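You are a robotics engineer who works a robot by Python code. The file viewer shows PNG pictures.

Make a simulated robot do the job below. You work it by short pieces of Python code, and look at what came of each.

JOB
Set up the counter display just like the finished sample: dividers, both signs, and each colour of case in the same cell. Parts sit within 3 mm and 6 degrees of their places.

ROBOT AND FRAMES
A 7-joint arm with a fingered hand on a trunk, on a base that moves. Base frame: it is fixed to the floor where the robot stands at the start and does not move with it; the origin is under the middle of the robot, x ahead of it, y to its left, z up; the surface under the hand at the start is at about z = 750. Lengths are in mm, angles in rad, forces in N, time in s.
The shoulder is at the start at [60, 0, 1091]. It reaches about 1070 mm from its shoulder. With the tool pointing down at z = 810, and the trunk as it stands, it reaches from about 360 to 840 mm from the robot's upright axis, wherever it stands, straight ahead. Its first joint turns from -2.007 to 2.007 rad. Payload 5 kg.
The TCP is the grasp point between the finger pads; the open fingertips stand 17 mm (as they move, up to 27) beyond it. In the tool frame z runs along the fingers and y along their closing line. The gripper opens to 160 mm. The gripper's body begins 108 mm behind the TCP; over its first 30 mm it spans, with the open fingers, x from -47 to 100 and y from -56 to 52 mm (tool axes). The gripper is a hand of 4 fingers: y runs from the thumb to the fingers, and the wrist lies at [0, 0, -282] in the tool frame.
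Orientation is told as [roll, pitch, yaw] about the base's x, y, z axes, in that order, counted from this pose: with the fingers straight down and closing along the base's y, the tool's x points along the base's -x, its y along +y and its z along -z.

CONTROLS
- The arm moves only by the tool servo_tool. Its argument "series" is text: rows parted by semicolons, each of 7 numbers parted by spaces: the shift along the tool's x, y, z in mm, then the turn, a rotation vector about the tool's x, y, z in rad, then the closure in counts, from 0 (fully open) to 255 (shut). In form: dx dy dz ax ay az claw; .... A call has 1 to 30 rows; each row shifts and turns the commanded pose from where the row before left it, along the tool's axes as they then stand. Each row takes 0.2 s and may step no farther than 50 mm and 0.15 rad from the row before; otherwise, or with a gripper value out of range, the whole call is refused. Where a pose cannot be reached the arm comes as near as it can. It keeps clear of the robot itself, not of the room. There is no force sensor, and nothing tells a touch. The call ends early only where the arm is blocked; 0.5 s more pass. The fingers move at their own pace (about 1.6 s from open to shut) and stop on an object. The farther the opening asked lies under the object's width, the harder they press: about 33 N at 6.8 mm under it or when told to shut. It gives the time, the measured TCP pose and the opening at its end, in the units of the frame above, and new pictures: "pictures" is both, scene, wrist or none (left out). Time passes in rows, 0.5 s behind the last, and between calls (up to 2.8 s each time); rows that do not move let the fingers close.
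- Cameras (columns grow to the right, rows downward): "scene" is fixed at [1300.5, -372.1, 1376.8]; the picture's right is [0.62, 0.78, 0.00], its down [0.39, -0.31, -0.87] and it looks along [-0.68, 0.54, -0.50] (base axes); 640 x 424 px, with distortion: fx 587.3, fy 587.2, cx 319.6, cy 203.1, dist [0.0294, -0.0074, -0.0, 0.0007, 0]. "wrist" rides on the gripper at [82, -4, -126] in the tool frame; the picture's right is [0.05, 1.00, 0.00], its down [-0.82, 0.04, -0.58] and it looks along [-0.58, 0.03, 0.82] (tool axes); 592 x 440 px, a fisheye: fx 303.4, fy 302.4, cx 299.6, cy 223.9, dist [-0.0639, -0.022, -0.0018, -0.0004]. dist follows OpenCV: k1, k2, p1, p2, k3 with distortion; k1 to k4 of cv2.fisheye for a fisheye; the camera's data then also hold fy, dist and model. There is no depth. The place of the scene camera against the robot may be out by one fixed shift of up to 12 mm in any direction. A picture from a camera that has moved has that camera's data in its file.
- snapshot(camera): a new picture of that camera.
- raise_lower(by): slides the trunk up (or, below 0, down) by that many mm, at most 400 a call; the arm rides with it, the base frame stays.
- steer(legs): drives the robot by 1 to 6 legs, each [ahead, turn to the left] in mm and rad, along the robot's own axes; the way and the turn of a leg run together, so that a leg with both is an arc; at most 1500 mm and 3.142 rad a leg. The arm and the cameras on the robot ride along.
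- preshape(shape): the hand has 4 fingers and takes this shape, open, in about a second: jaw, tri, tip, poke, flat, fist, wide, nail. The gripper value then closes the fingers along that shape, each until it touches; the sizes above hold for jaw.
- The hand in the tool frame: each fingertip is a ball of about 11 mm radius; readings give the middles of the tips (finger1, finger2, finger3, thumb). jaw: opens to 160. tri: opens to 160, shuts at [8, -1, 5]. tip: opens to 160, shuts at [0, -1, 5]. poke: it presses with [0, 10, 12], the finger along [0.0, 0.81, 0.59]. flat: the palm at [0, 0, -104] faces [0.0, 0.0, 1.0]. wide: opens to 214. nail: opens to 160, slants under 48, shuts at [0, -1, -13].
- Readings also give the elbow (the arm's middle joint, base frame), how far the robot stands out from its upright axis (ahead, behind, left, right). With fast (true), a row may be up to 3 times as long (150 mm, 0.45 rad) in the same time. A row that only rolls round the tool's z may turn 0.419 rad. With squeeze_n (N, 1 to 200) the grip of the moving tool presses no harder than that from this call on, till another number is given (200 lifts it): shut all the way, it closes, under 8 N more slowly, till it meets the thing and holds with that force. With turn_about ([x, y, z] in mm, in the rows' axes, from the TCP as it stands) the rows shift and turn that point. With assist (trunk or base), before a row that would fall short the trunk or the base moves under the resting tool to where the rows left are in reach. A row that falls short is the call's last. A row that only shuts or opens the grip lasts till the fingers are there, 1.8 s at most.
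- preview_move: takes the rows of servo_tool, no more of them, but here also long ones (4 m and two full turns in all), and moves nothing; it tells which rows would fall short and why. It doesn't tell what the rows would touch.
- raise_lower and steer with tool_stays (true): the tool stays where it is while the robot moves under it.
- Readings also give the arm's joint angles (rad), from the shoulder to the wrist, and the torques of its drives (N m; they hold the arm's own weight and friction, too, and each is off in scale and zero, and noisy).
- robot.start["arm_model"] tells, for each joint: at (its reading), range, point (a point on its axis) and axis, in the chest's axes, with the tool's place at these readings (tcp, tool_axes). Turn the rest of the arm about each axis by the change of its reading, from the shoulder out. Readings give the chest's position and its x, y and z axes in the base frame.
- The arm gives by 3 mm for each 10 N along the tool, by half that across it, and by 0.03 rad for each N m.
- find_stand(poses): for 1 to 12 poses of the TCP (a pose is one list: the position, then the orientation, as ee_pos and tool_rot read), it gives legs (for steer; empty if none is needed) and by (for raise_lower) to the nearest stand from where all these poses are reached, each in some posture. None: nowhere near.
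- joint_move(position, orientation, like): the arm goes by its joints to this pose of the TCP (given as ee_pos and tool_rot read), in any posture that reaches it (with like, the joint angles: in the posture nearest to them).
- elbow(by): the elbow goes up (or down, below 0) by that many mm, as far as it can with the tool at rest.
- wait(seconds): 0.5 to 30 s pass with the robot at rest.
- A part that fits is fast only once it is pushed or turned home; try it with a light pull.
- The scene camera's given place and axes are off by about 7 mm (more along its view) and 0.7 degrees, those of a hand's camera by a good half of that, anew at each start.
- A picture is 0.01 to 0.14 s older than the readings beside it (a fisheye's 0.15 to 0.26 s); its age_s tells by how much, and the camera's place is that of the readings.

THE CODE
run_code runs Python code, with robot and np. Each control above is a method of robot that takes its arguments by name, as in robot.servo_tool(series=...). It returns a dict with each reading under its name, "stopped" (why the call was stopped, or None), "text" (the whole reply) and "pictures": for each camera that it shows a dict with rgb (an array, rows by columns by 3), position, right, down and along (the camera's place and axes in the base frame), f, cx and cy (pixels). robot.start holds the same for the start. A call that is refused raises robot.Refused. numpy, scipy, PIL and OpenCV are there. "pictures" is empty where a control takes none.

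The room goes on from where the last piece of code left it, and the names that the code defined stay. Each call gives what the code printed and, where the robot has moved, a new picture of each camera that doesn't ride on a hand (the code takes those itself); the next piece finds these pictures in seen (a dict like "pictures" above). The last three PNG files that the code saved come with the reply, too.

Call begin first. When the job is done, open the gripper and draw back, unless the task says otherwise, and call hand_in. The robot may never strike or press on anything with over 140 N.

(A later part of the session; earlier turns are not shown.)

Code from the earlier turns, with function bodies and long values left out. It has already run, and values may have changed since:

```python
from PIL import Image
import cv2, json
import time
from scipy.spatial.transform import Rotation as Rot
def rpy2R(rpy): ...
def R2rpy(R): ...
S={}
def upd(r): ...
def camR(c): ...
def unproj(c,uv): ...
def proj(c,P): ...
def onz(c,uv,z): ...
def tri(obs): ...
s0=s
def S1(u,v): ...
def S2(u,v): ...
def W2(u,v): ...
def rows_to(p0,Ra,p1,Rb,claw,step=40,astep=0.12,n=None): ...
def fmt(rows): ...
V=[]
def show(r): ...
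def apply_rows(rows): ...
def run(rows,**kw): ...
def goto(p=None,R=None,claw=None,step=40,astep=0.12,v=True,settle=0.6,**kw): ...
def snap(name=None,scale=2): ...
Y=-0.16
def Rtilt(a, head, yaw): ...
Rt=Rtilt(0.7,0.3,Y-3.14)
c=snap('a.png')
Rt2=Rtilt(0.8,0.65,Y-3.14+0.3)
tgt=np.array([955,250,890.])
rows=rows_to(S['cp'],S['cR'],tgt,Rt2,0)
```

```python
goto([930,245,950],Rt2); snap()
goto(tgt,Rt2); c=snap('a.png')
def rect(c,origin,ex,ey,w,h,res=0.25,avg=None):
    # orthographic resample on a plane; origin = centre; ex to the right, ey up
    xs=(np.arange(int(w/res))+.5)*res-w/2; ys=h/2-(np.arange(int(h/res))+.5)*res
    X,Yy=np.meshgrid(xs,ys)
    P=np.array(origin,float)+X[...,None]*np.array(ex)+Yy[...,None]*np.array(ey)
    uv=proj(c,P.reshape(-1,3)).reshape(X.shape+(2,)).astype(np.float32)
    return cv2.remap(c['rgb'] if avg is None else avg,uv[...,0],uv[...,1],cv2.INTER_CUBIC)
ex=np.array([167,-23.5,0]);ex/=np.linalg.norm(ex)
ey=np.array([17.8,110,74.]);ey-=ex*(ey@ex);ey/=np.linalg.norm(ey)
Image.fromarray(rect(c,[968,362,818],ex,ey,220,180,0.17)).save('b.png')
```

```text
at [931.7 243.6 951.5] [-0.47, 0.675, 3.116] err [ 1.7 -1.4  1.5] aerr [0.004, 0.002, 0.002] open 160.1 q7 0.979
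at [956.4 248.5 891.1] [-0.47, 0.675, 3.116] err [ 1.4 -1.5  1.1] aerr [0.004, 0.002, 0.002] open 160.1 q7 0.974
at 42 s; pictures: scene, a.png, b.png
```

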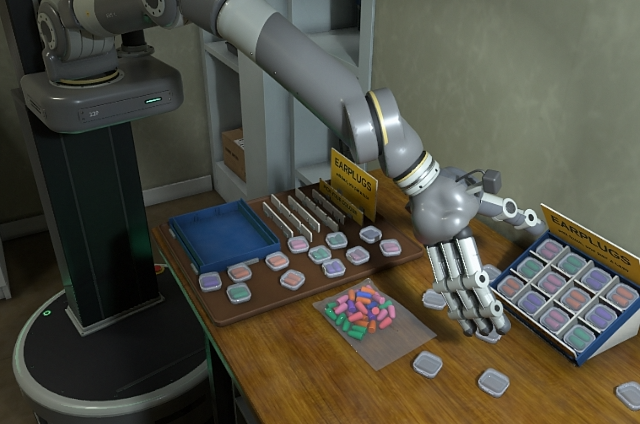

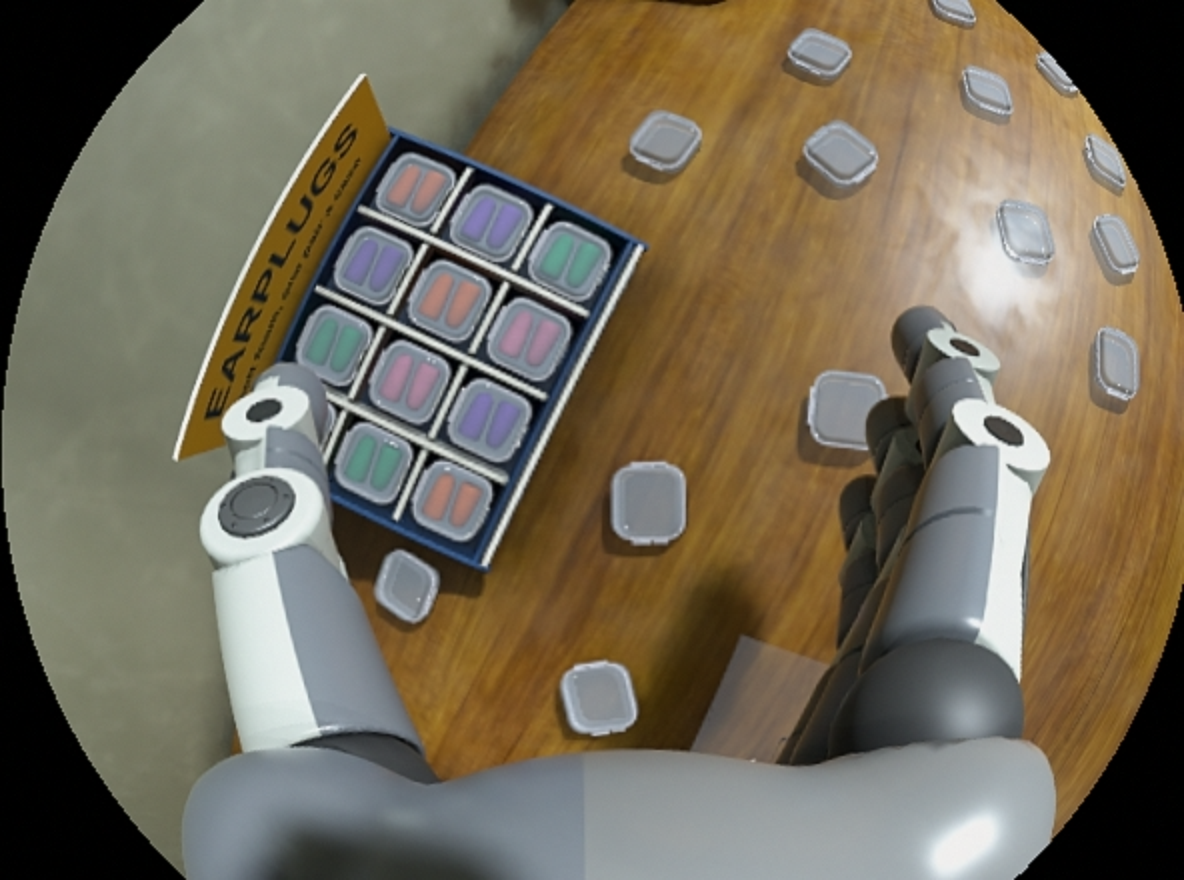

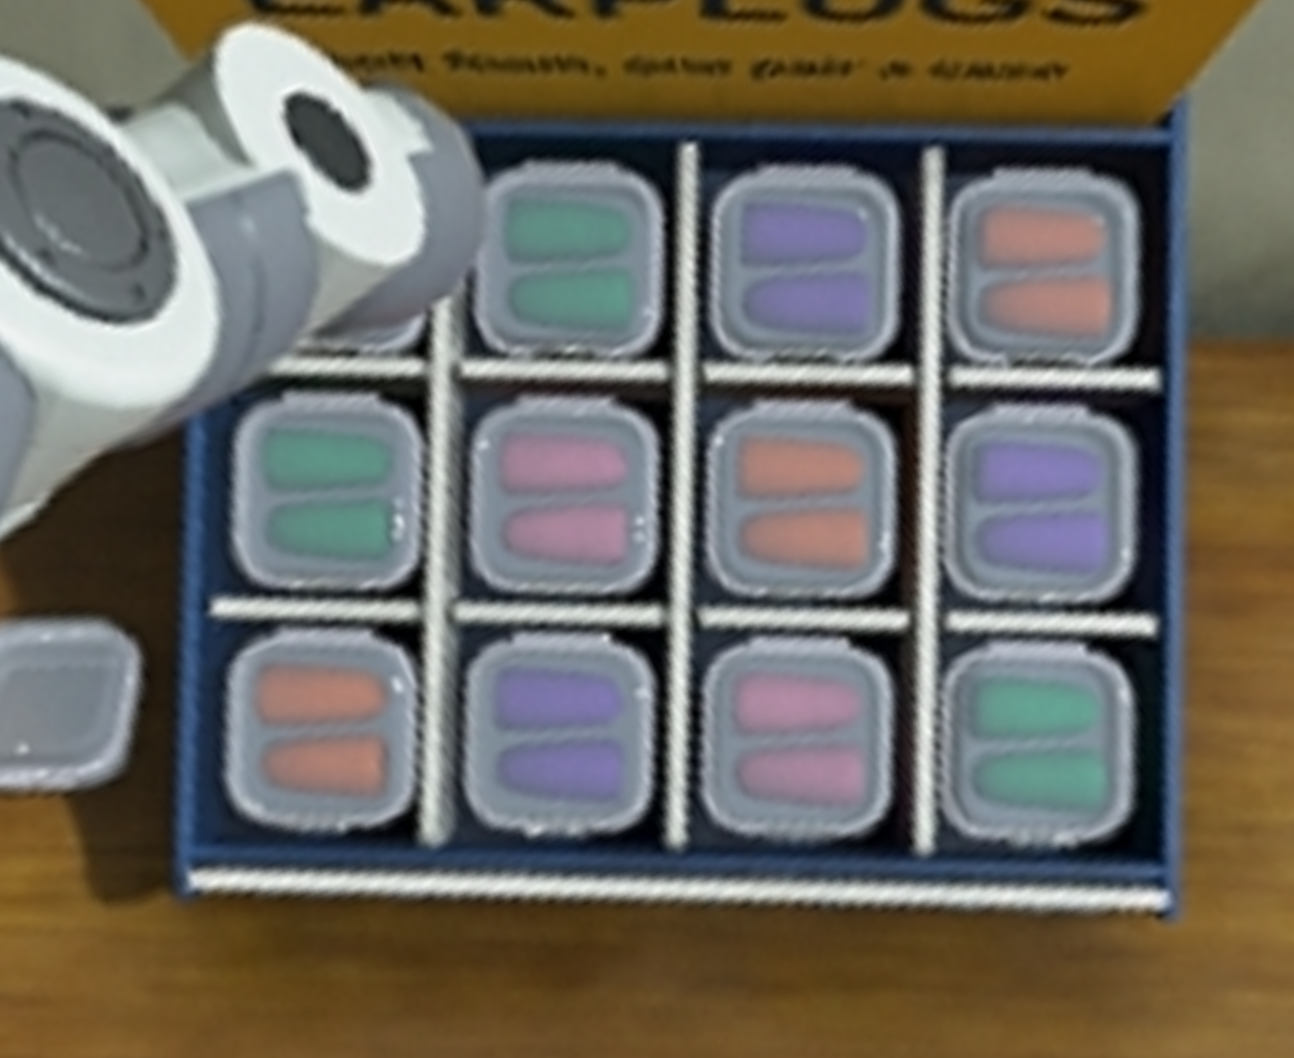

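```python
def snapavg(n=4,name=None):
    c=snap(); ims=[c['rgb'].astype(float)]
    for i in range(n-1): ims.append(robot.snapshot(camera='wrist')['pictures']['wrist']['rgb'].astype(float))
    c['sd']=np.std(ims,0).mean(); c['rgb']=np.clip(np.mean(ims,0)+.5,0,255).astype(np.uint8)
    if name: Image.fromarray(c['rgb']).resize((1184,880),Image.BICUBIC).save(name)
    return c
c=snapavg(); print(c['sd'])
goto([930,170,870],Rt2); c=snapavg(4,'a.png')
Rt3=Rtilt(1.0,0.9,Y-3.14+0.5)
rows=rows_to(S['cp'],S['cR'],np.array([900,150,860.]),Rt3,0)
print(robot.preview_move(series=fmt(rows))['text'])
```

```text
5.276714834676905
at [930.3 170.  869.6] [-0.47, 0.675, 3.116] err [ 0.3  0.  -0.4] aerr [0.004, 0.002, 0.002] open 160.1 q7 0.761
every row is in reach
fingertips at the last pose, as now bent (base frame): [[969.0, 86.0, 839.0], [948.0, 86.0, 817.0], [927.0, 85.0, 796.0], [858.0, 221.0, 899.0]]
at 44 s; pictures: scene, a.png
```

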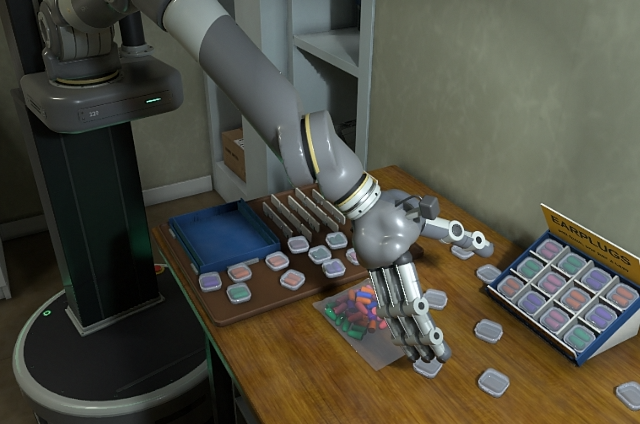

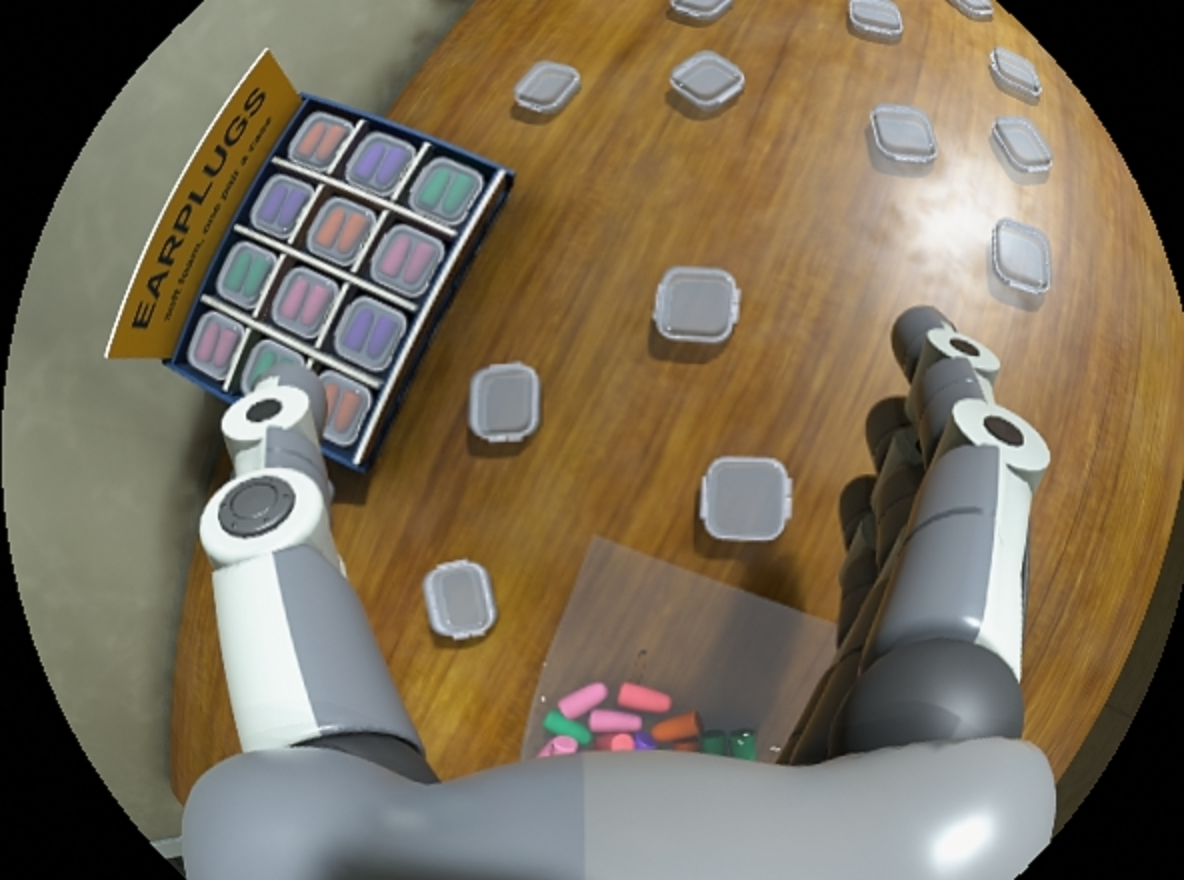

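```python
goto([880,170,980],Rt2,settle=0,v=False)
goto([640,150,960],[0,0,Y-3.14]); snap()
goto([560,220,900],[0,0,Y-3.14]); snapavg()
goto([560,150,880],[0,0,Y-3.14]); snapavg(4,'a.png')
goto([600,160,880],[0,0,Y-1.57]); snapavg(4,'b.png')
goto([640,150,860],[0,0,Y]); snapavg(4,'c.png')
print(len(V))
```

```text
at [639.5 148.8 960.2] [-0.002, 0.003, 2.989] err [-0.5 -1.2  0.2] aerr [0.002, -0.003, 0.006] open 160.1 q7 1.482
at [559.6 219.  901.3] [-0.002, 0.003, 2.989] err [-0.4 -1.   1.3] aerr [0.002, -0.003, 0.006] open 160.1 q7 1.707
at [561.4 148.7 880. ] [-0.001, 0.005, 2.987] err [ 1.4 -1.3  0. ] aerr [0.0, -0.005, 0.004] open 160.1 q7 1.592
at [600.1 158.6 880.3] [0.004, 0.0, -1.727] err [ 0.1 -1.4  0.3] aerr [-0.001, -0.004, 0.003] open 160.1 q7 0.206
at [642.1 147.9 858.5] [-0.002, -0.002, -0.155] err [ 2.1 -2.1 -1.5] aerr [-0.002, -0.002, 0.005] open 160.1 q7 -1.232
24
at 60 s; pictures: scene, a.png, b.png, c.png
```

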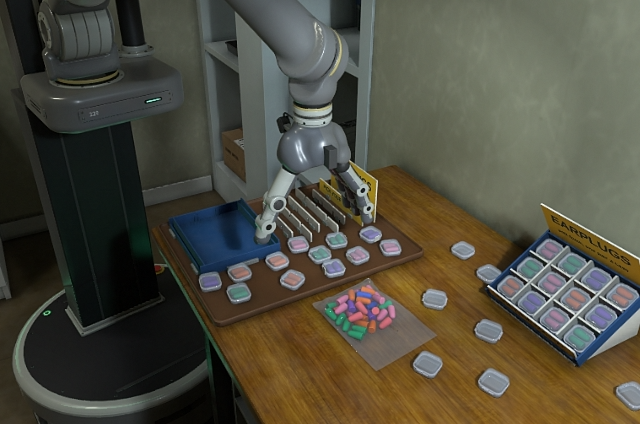

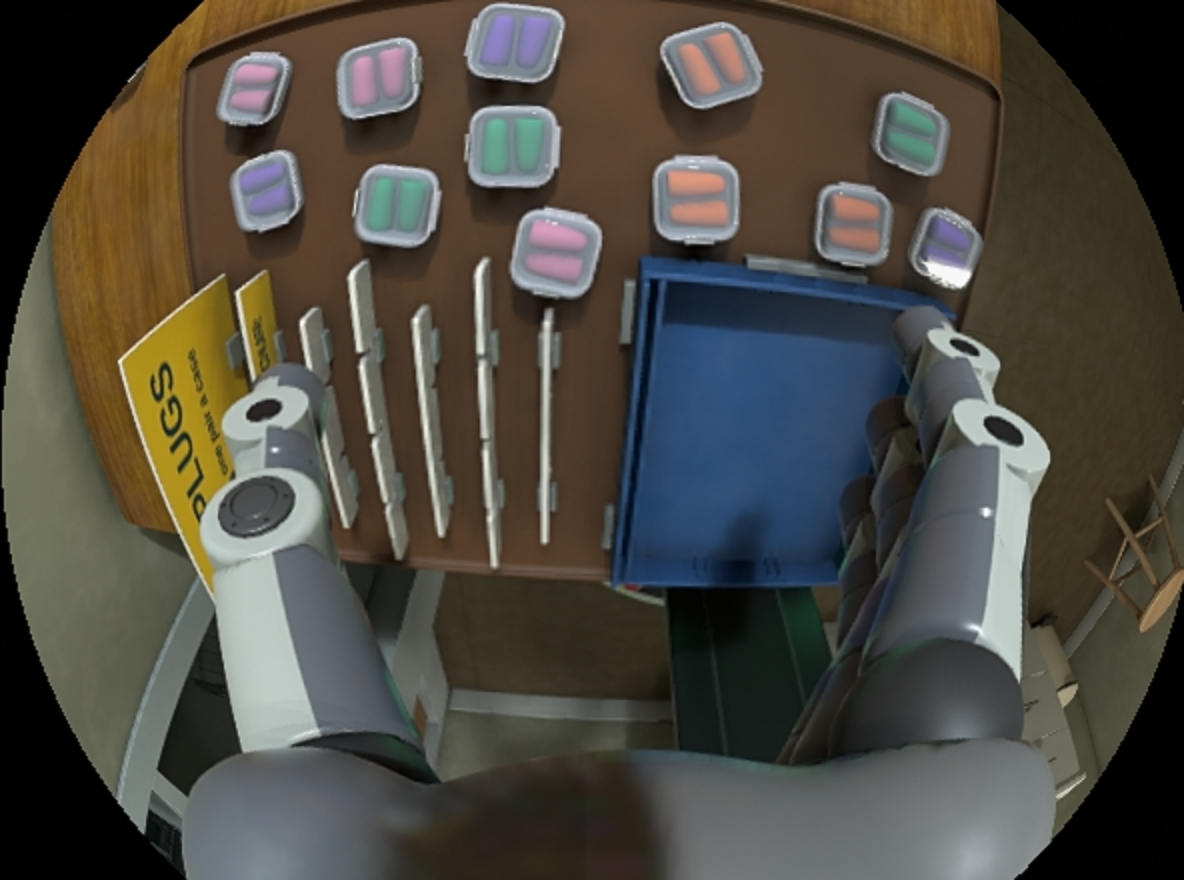

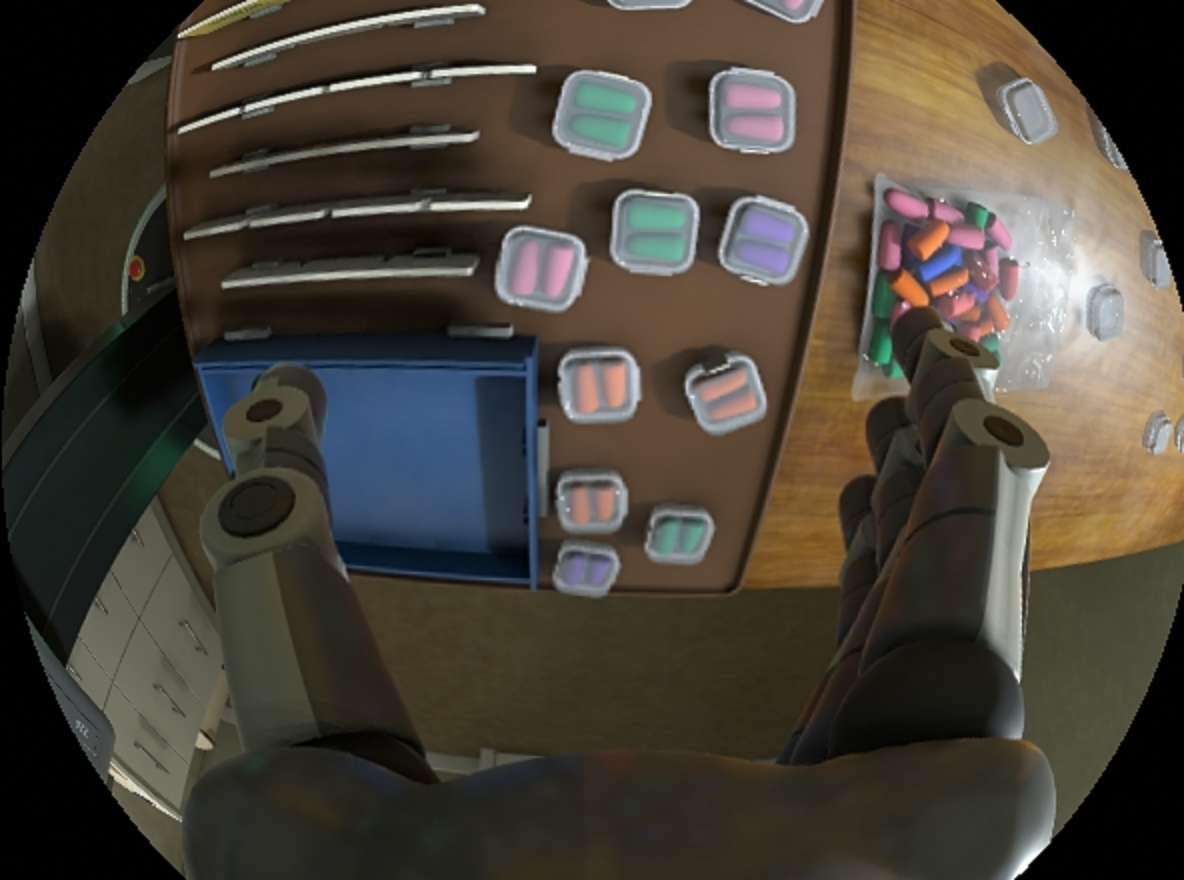

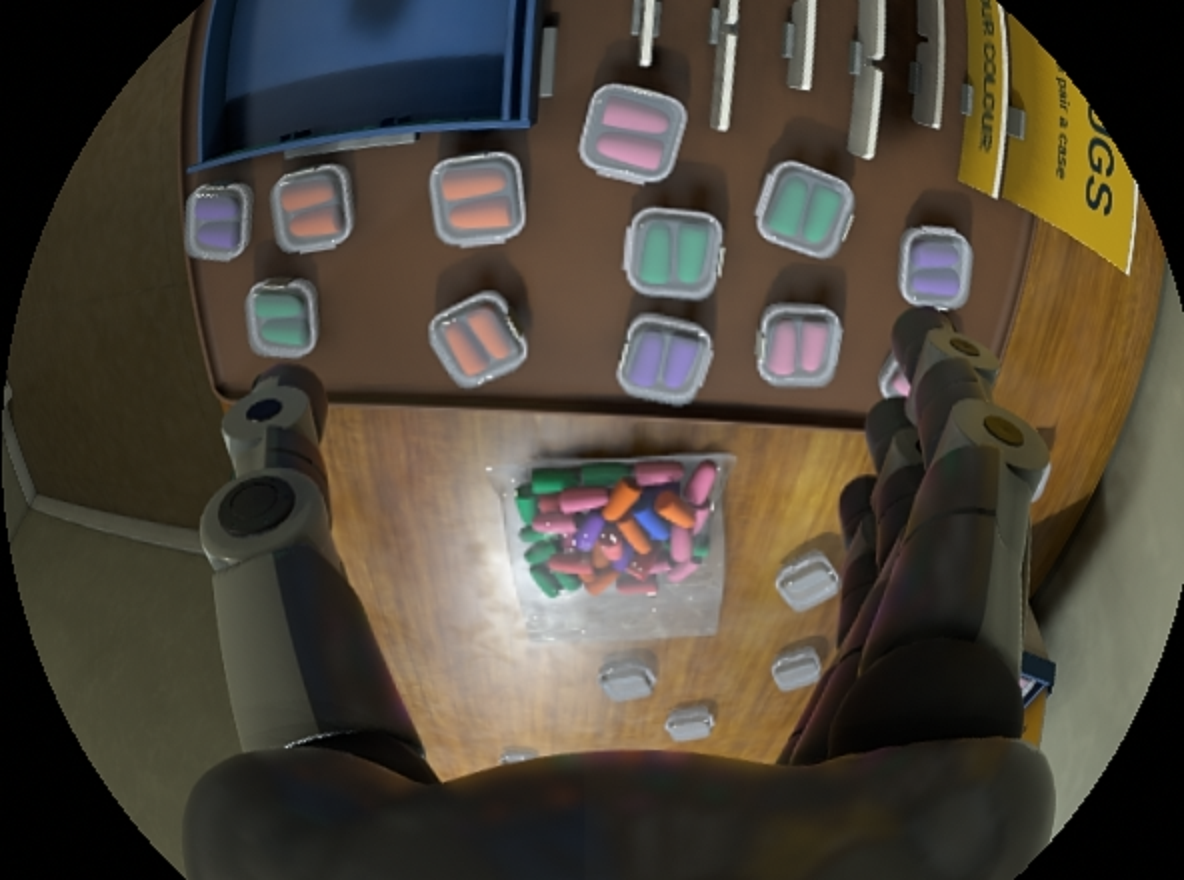

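```python
def handeye_nom(c):
    return c['tR'].T@(np.array(c['position'])-c['tp']), c['tR'].T@camR(c)
he=[handeye_nom(c) for c in V]
print(np.mean([h[0] for h in he],0),np.std([h[0] for h in he],0))
HE_t0=np.mean([h[0] for h in he],0); HE_R0=Rot.from_matrix([h[1] for h in he]).mean().as_matrix()
print(np.round(HE_R0,4).tolist())
# hand mask for open jaw
M=np.ones((440,592),np.uint8)*255
cv2.fillPoly(M,[np.array([[125,175],[170,180],[175,280],[225,375],[385,370],[412,300],[415,230],[440,145],[490,155],[530,215],[525,360],[560,440],[60,440],[110,360],[92,250]])],0)
yy,xx=np.mgrid[:440,:592]; M[np.hypot(xx-299.6,yy-223.9)>280]=0
M[:4]=0
sift=cv2.SIFT_create(contrastThreshold=0.012,edgeThreshold=8)
F=[]
res=0.6; org=np.array([700,190,760.]); W_,H_=840,600
for c in V:
    im=rect(c,org,[1,0,0],[0,1,0],W_,H_,res); m=rect(c,org,[1,0,0],[0,1,0],W_,H_,res,avg=M)
    xs=(np.arange(im.shape[1])+.5)*res-W_/2+org[0]; ys=org[1]+H_/2-(np.arange(im.shape[0])+.5)*res
    X,Yy=np.meshgrid(xs,ys); d=np.hypot(X-c['position'][0],Yy-c['position'][1])
    m=((m>250)&(d<1.3*(c['position'][2]-760))&(Yy>-60-0.16*(X-400))&(X>335)).astype(np.uint8)
    m=cv2.erode(m,np.ones((11,11),np.uint8))
    g=cv2.cvtColor(im,cv2.COLOR_RGB2GRAY)
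    kp,de=sift.detectAndCompute(g,m)
    pts=np.array([k.pt for k in kp]); P=np.c_[(pts[:,0]+.5)*res-W_/2+org[0],org[1]+H_/2-(pts[:,1]+.5)*res,np.full(len(pts),760.)]
    F.append(dict(P=P,uv=proj(c,P),de=de,sz=np.array([k.size for k in kp]),an=np.array([k.angle for k in kp])))
print([len(f['P']) for f in F])
bf=cv2.BFMatcher(); pairs=[]
for i in range(len(V)):
    for j in range(i+1,len(V)):
        ms=bf.knnMatch(F[i]['de'],F[j]['de'],k=2)
        for a,b in ms:
            if a.distance<0.75*b.distance:
                p_,q_=a.queryIdx,a.trainIdx
                if np.linalg.norm(F[i]['P'][p_]-F[j]['P'][q_])<30 and abs((F[i]['an'][p_]-F[j]['an'][q_]+180)%360-180)<20 and F[i]['sz'][p_]<14:
                    X,e=tri([(V[i],F[i]['uv'][p_]),(V[j],F[j]['uv'][q_])])
                    if np.abs(e).max()<6: pairs.append((i,p_,j,q_))
print(len(pairs))
C=np.zeros((len(V),len(V)),int)
for i,a,j,b in pairs: C[i,j]+=1;C[j,i]+=1
print(C.sum(1))
```

```text
[  81.4    -4.7  -125.82] [1.16 1.02 0.68]
[[0.052, -0.8157, -0.5761], [0.9986, 0.0422, 0.0304], [-0.0005, -0.5769, 0.8168]]
[1487, 995, 806, 682, 1405, 1593, 1540, 1097, 582, 1421, 1554, 1095, 710, 1214, 1600, 1716, 1542, 1532, 1558, 1462, 1188, 982, 1344, 1187]
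6945
[ 890  307  174   85  253  714  690  484  163  558  646  420  165  974  879 1029  652  642  559 1046  659  652  463  786]
at 60 s; pictures: none, as the robot has not moved
```

```python
for c in V:
    if 'pos0' not in c: c['pos0']=np.array(c['position']).copy(); c['R0']=camR(c).copy()
    U,_,Vt=np.linalg.svd(c['R0']); c['R0']=U@Vt
    c['kR']=c['R0']@HE_R0.T; c['kp']=c['pos0']-c['kR']@np.array([82,-4,-126.])
print(np.std([c['kp']-c['cp'] for c in V],0),np.std([c['tp']-c['cp'] for c in V],0),np.std([c['tp']-c['kp'] for c in V],0))
print(np.std([Rot.from_matrix(c['kR']@c['tR'].T).as_rotvec() for c in V],0)*1000,np.std([Rot.from_matrix(c['kR']@c['cR'].T).as_rotvec() for c in V],0)*1000)
# tracks
par={}
def find(a):
    while par.setdefault(a,a)!=a: par[a]=par[par[a]]; a=par[a]
    return a
for i,a,j,b in pairs: par[find((i,a))]=find((j,b))
tr={}
for k in list(par): tr.setdefault(find(k),[]).append(k)
tracks=[]
for t in tr.values():
    vs=[k[0] for k in t]
    t=[k for k in t if vs.count(k[0])==1]
    if len(t)>=3:
        X,e=tri([(V[i],F[i]['uv'][a]) for i,a in t])
        if 735<X[2]<930 and np.abs(e).max()<10: tracks.append((X,t))
print(len(tracks),sum(len(t[1]) for t in tracks))
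oi=np.array([i for X,t in tracks for i,a in t]); ouv=np.array([F[i]['uv'][a] for X,t in tracks for i,a in t]); ok_=np.array([k for k,(X,t) in enumerate(tracks) for _ in t])
print(np.bincount(oi))
KK=dict(f=303.4,fy=302.4,cx=299.6,cy=223.9,dist=np.array([-0.0639,-0.022,-0.0018,-0.0004]))
def fish(q,K=KK):
    k=K['dist']; r=np.hypot(q[:,0],q[:,1]); th=np.arctan2(r,q[:,2])
    s=th*(1+k[0]*th**2+k[1]*th**4+k[2]*th**6+k[3]*th**8)/np.maximum(r,1e-9)
    return np.stack([K['cx']+K['f']*q[:,0]*s,K['cy']+K['fy']*q[:,1]*s],1)
from scipy.sparse import lil_matrix
NV=len(V); NT=len(tracks)
TP=np.array([c['tp'] for c in V]); TR=np.array([c['tR'] for c in V])
def unpack(x):
    het=np.array([82,-4,-126.])+x[:3]; heR=Rot.from_rotvec(x[3:6]/300).as_matrix()@HE_R0
    d=x[6:6+6*NV].reshape(NV,6); X=x[6+6*NV:].reshape(NT,3)
    tp=TP+d[:,:3]; tR=Rot.from_rotvec(d[:,3:]/300).as_matrix()@TR
    return het,heR,tp,tR,X,d
def resid(x):
    het,heR,tp,tR,X,d=unpack(x)
    cp=tp+tR@het; cR=tR@heR
    q=np.einsum('nij,ni->nj',cR[oi],X[ok_]-cp[oi])
    e=(fish(q)-ouv)/0.5
    n=np.linalg.norm(e,axis=1,keepdims=True); e=e*np.sqrt(np.log1p(n**2)/np.maximum(n**2,1e-12))
    return np.r_[e.ravel(),(d/np.array([.8,.8,.8,.45,.45,.45])).ravel(),x[:3]/4,x[3:6]/2.5]
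x0=np.r_[np.zeros(6+6*NV),np.array([t[0] for t in tracks]).ravel()]
Jp=lil_matrix((2*len(oi)+6*NV+6,len(x0)),dtype=int)
for n,(i,k) in enumerate(zip(oi,ok_)):
    Jp[2*n:2*n+2,:6]=1; Jp[2*n:2*n+2,6+6*i:12+6*i]=1; Jp[2*n:2*n+2,6+6*NV+3*k:9+6*NV+3*k]=1
for a in range(6*NV): Jp[2*len(oi)+a,6+a]=1
for a in range(6): Jp[2*len(oi)+6*NV+a,a]=1
from scipy.optimize._numdiff import approx_derivative, group_columns
import scipy.sparse as sp, scipy.sparse.linalg as spl
def LM(fun,x,Jp,it=30):
    Jp=Jp.tocsr(); g=group_columns(Jp); lam=1e-3; r=fun(x)
    for _ in range(it):
        J=approx_derivative(fun,x,method='2-point',abs_step=1e-4,f0=r,sparsity=(Jp,g)); H=(J.T@J).tocsc(); b=J.T@r
        for _ in range(8):
            dx=spl.spsolve(H+lam*sp.identity(len(x)).tocsc(),-b); r2=fun(x+dx)
            if r2@r2<r@r: break
            lam*=10
        else: break
        done=r@r-r2@r2<1e-2
        x=x+dx; r=r2; lam=max(lam/10,1e-6)
        if done: break
    return x,r,H
t0=time.time(); x,r_,H=LM(resid,x0,Jp,40); print(time.time()-t0)
het,heR,tp,tR,X,d=unpack(x)
print('het',het,'rot mrad',x[3:6]/300*1000)
cp=tp+tR@het; cR=tR@heR; e=fish(np.einsum('nij,ni->nj',cR[oi],X[ok_]-cp[oi]))-ouv
print('med err',np.median(np.linalg.norm(e,axis=1)),np.percentile(np.linalg.norm(e,axis=1),90))
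print('vs reading',np.std(d,0)*[1,1,1,3.33,3.33,3.33])
print('vs picture pose',np.mean(tp-[c['kp'] for c in V],0),np.std(tp-[c['kp'] for c in V],0))
print('vs commanded',np.mean(tp-[c['cp'] for c in V],0),np.std(tp-[c['cp'] for c in V],0))
print(np.histogram(X[:,2],bins=np.arange(744,800,2)))
```

```text
[1.05 1.1  0.69] [1.35 0.77 0.92] [0.95 1.04 0.75]
[1.31 1.49 1.12] [2.08 2.37 2.39]
1012 3961
[235  87  45  20  80 203 193 140  42 163 174 129  39 262 237 271 230 227 185 292 193 172 152 190]
31.53971266746521
het [  87.25   -4.29 -133.13] rot mrad [ 2.9  -4.83 -1.3 ]
med err 0.17063559952341473 0.7859063881215056
vs reading [0.6  0.53 0.56 0.64 0.56 0.59]
vs picture pose [ 0.94 -0.08  0.27] [0.74 0.87 0.64]
vs commanded [ 0.27 -1.39  0.36] [1.2  0.7  0.72]
(array([  5,  16, 207, 179,  33,  19,  18,  34,  33,  54,  51,  88,  78,  34,  19,  18,  36,  15,  16,   6,   4,   4,   3,   1,   3,   3,   1]), array([744, 746, 748, 750, 752, 754, 756, 758, 760, 762, 764, 766, 768, 770, 772, 774, 776, 778, 780, 782, 784, 786, 788, 790, 792, 794, 796, 798]))
at 60 s; pictures: none, as the robot has not moved
```

```python
HE={'t':het.copy(),'R':heR.copy()}
def setpose(c,tp,tR):
    c['ep']=np.array(tp).copy(); c['eR']=np.array(tR).copy()
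    c['position']=tp+tR@HE['t']; Rc=tR@HE['R']; c['right'],c['down'],c['along']=Rc[:,0],Rc[:,1],Rc[:,2]
for i,c in enumerate(V): setpose(c,tp[i],tR[i])
MAPX=X.copy()
def toolcam():
    Rc=HE['R']; return dict(position=HE['t'],right=Rc[:,0],down=Rc[:,1],along=Rc[:,2],model='fisheye',**KK)
def ball_outline(cam,C,r=11,n=60):
    C=np.array(C,float); d=C-cam['position']; L=np.linalg.norm(d); d/=L
    a=np.cross(d,[1,0.3,0]); a/=np.linalg.norm(a); b=np.cross(d,a); t=np.linspace(0,2*np.pi,n)
    rr=r*np.sqrt(1-(r/L)**2)
    return proj(cam,C-d*r*r/L+rr*(np.outer(np.cos(t),a)+np.outer(np.sin(t),b)))
def draw(c,lines,box=None,sc=4,gain=1.0,gamma=1.0):
    if box is None: box=(0,0,592,440)
    x0,y0,x1,y1=box
    im=np.clip(255*(c['rgb'][y0:y1,x0:x1]/255.*gain)**gamma,0,255).astype(np.uint8)
    im=cv2.resize(im,None,fx=sc,fy=sc,interpolation=cv2.INTER_CUBIC)
    for uv,col in lines:
        q=((np.array(uv)-[x0,y0]+.5)*sc-.5)*16
        cv2.polylines(im,[q.astype(np.int32)],False,col,1,cv2.LINE_AA,4)
    return im
tips=np.array([[30,90,6.5],[0,90,6.5],[-30,90,6.5],[0,-91.8,4.2]])
nom=dict(position=np.array([82,-4,-126.]),right=HE_R0[:,0],down=HE_R0[:,1],along=HE_R0[:,2],model='fisheye',**KK)
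L=[(ball_outline(toolcam(),t),(0,255,0)) for t in tips]+[(ball_outline(nom,t),(255,0,0)) for t in tips]
Image.fromarray(np.hstack([draw(V[18],L,(90,140,190,280),6),draw(V[18],L,(410,140,510,280),6)])).save('a.png')
yb=-0.16; EX=np.array([np.cos(yb),np.sin(yb),0]); EY=np.array([-np.sin(yb),np.cos(yb),0]); EZ=np.array([0,0,1.])
def gam(im,g=0.6): return (255*(im/255.)**g).astype(np.uint8)
Image.fromarray(gam(rect(V[3],[460,75,782],EX,EY,220,180,0.17))).save('b.png')
Image.fromarray(gam(rect(V[12],[460,75,782],EX,EY,220,180,0.17))).save('c.png')
```

```text
at 60 s; pictures: a.png, b.png, c.png
```

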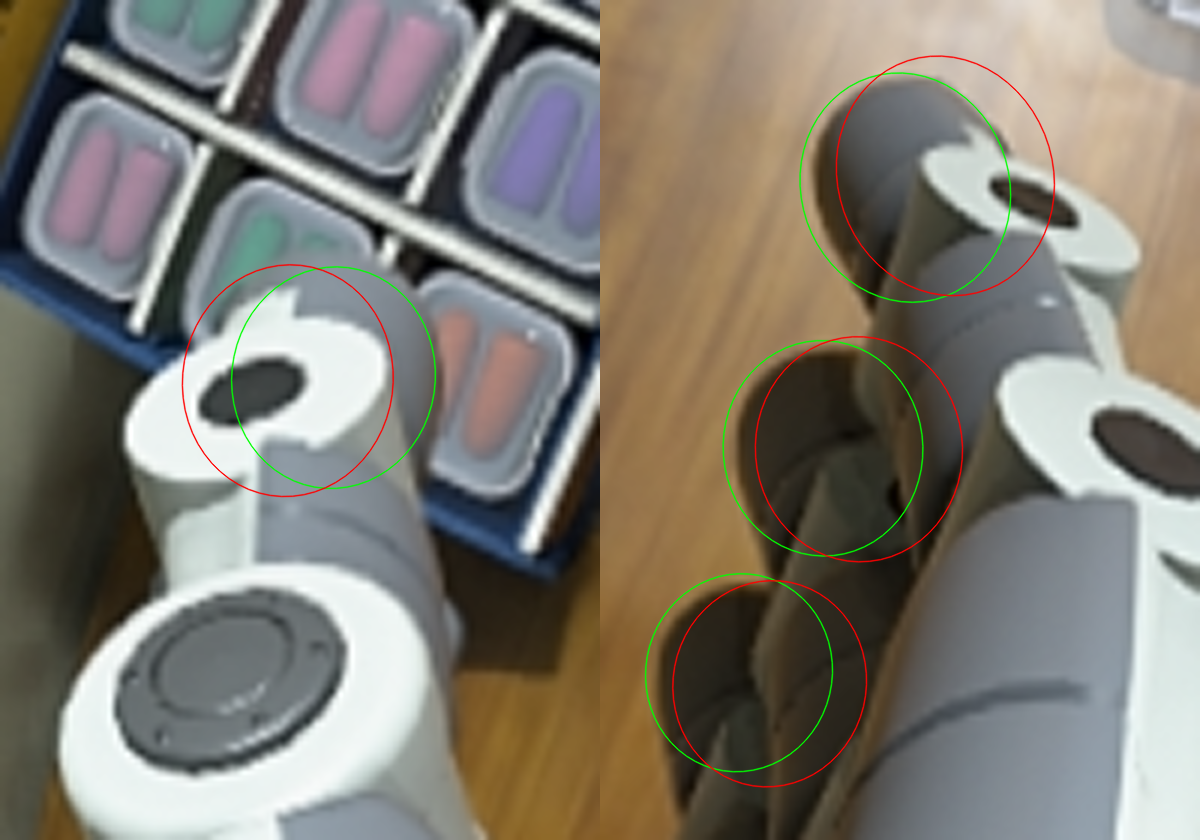

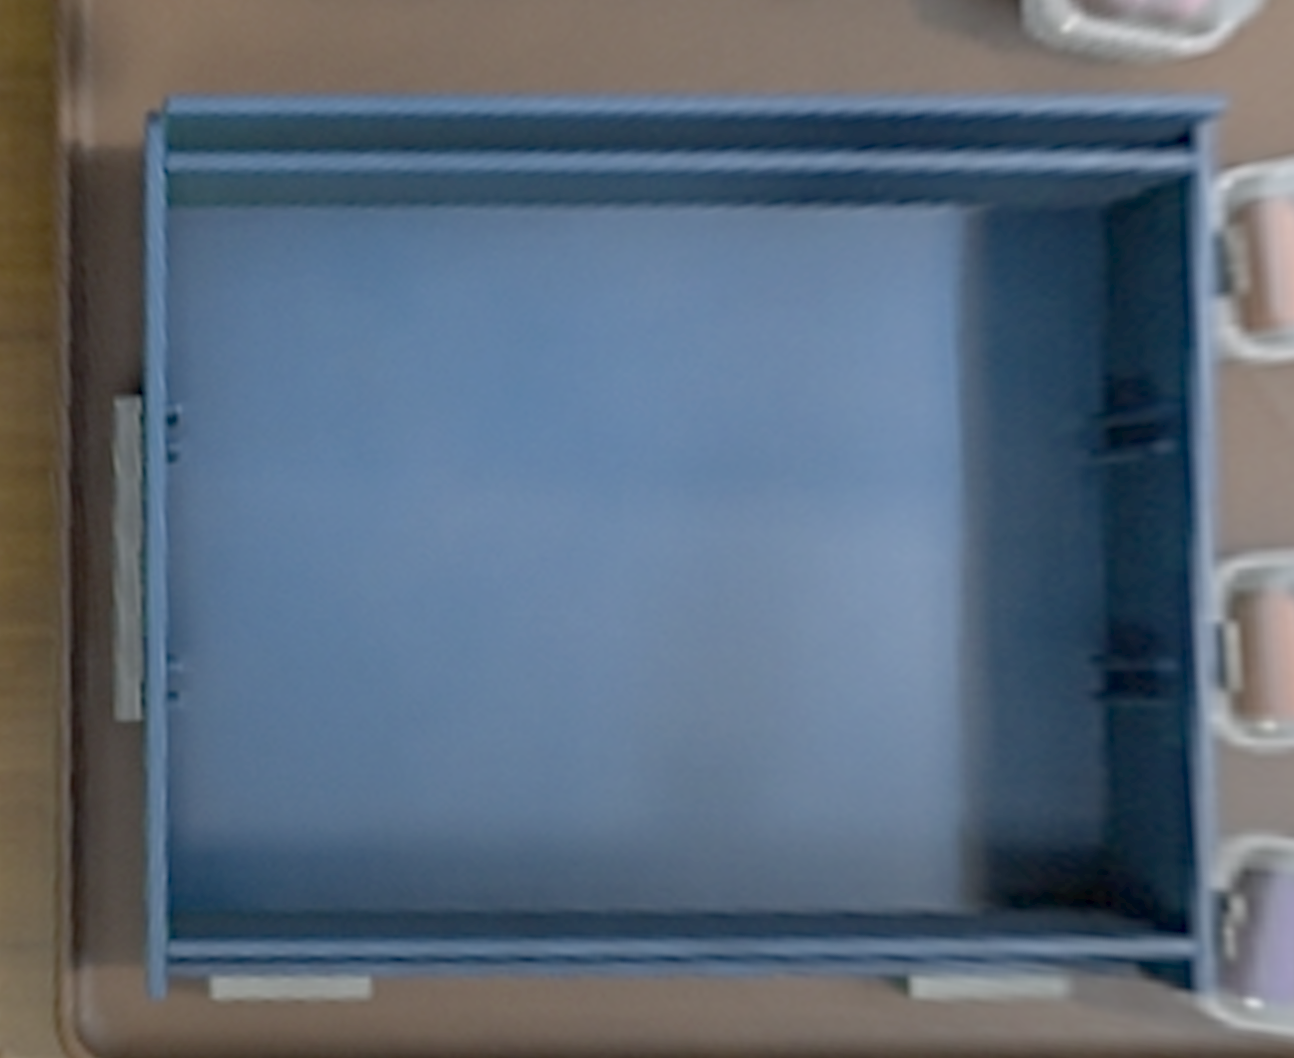

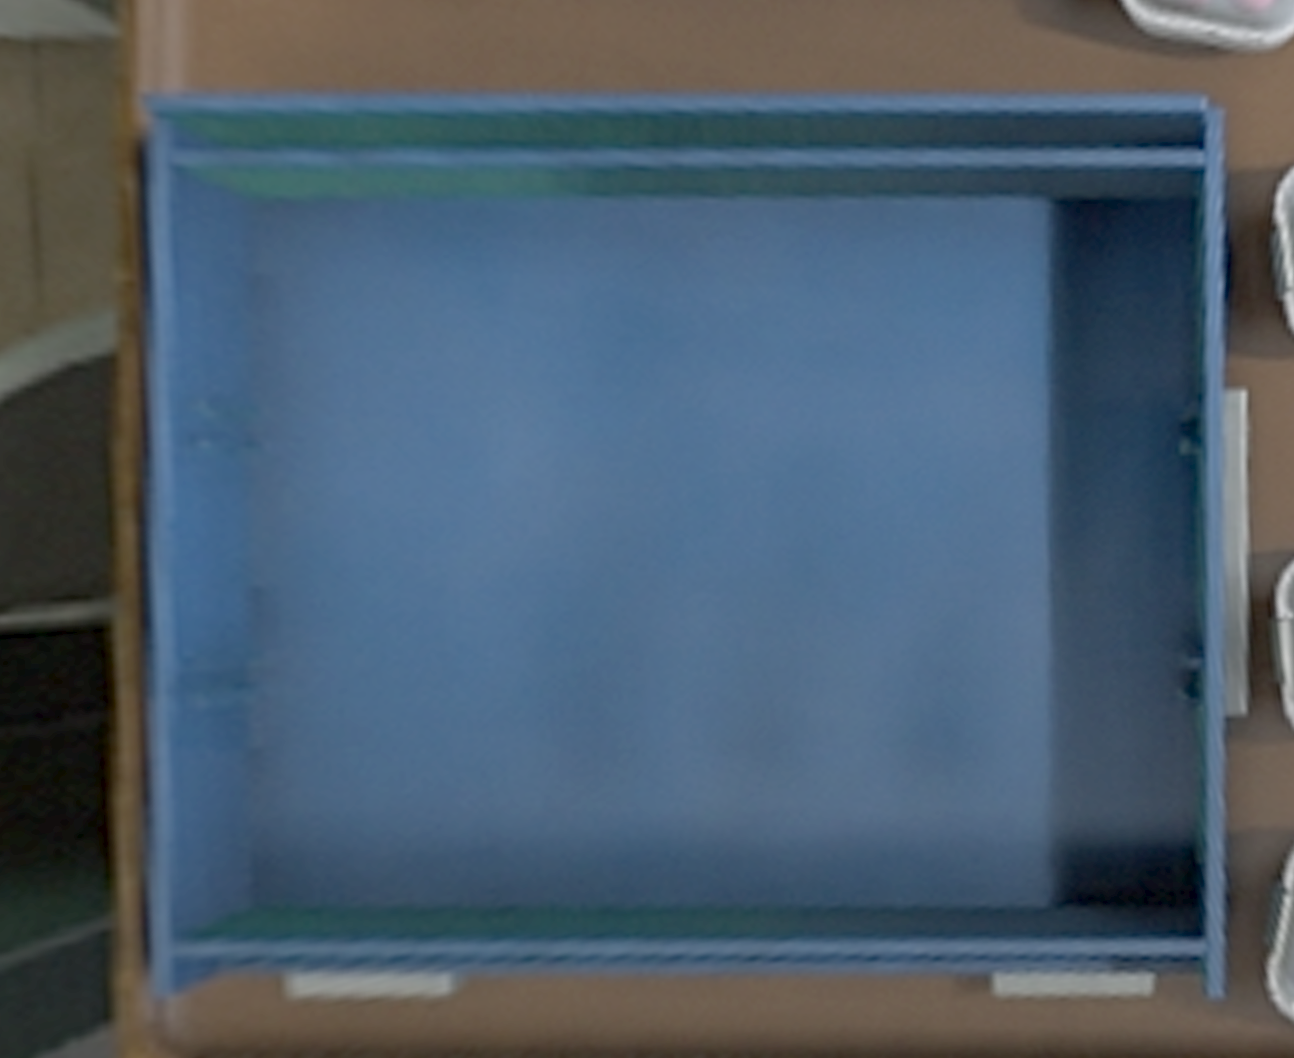

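```python
O=np.array([460,75,0.])
def B2W(q): q=np.array(q,float); return O+q[...,0:1]*EX+q[...,1:2]*EY+q[...,2:3]*EZ
def W2B(p): d=np.array(p,float)-O; return np.stack([d@EX,d@EY,d@EZ],-1)
for c in V: print(c['i'],W2B(c['position']),np.round(R2rpy(c['eR'])[2],2))
def grid(im,cx,cy,w,h,res,step=10,col=(255,0,0)):
    im=im.copy()
    for xv in np.arange(np.ceil((cx-w/2)/step)*step,cx+w/2,step):
        u=int(round((xv-cx+w/2)/res-.5)); cv2.line(im,(u,0),(u,8),col,1); cv2.putText(im,f'{xv:.0f}',(u-12,22),0,0.4,col,1,cv2.LINE_AA)
    for yv in np.arange(np.ceil((cy-h/2)/step)*step,cy+h/2,step):
        v=int(round((cy+h/2-yv)/res-.5)); cv2.line(im,(0,v),(8,v),col,1); cv2.putText(im,f'{yv:.0f}',(10,v+4),0,0.4,col,1,cv2.LINE_AA)
    return im
def top(c,cx,cy,z,w,h,res=0.2,g=0.8,step=10):
    return grid(gam(rect(c,B2W([cx,cy,z]),EX,EY,w,h,res),g),cx,cy,w,h,res,step,(0,255,255))
def sideY(c,cx,y,cz,w,h,res=0.2,g=0.8,step=10):
    return grid(gam(rect(c,B2W([cx,y,cz]),EX,EZ,w,h,res),g),cx,cz,w,h,res,step,(0,255,255))
def sideX(c,x,cy,cz,w,h,res=0.2,g=0.8,step=10):
    return grid(gam(rect(c,B2W([x,cy,cz]),EY,EZ,w,h,res),g),cy,cz,w,h,res,step,(0,255,255))
def save(im,n): Image.fromarray(im).save(n)
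save(top(V[5],0,190,778,220,220),'a.png'); save(top(V[4],0,190,778,220,220),'b.png'); save(top(V[20],0,190,778,220,220),'c.png')
```

```text
0 [  76.3    97.87 1032.34] -0.16
1 [  54.64    2.59 1013.53] -0.16
2 [-28.88  -1.76 992.13] -0.15
3 [-86.07 -13.07 983.56] -0.15
4 [ -64.88   93.46 1033.96] -0.15
5 [ -19.58  193.26 1053.66] -0.15
6 [ -24.36  191.17 1052.72] -0.96
7 [  18.93  195.43 1033.52] -1.73
8 [  6.91  72.51 992.54] -1.73
9 [ 131.56  131.48 1012.97] -1.73
10 [ 190.06  114.11 1034.59] -2.46
11 [ 182.25   43.67 1033.1 ] 2.98
12 [ 80.48  -3.45 992.98] 2.98
13 [ 213.63   99.9  1115.22] 2.99
14 [ 398.97  220.04 1135.09] 2.87
15 [ 438.74  184.79 1099.99] 3.12
16 [ 462.5   194.12 1038.8 ] 3.12
17 [ 462.55  194.09 1038.81] 3.12
18 [ 450.16  110.64 1019.35] 3.12
19 [ 253.    106.64 1094.35] 2.99
20 [ 162.54  161.86 1034.58] 2.99
21 [ 173.74   92.99 1013.72] 2.99
22 [ 119.88  191.55 1013.66] -1.73
23 [ 80.25  96.31 992.61] -0.16
at 60 s; pictures: a.png, b.png, c.png
```

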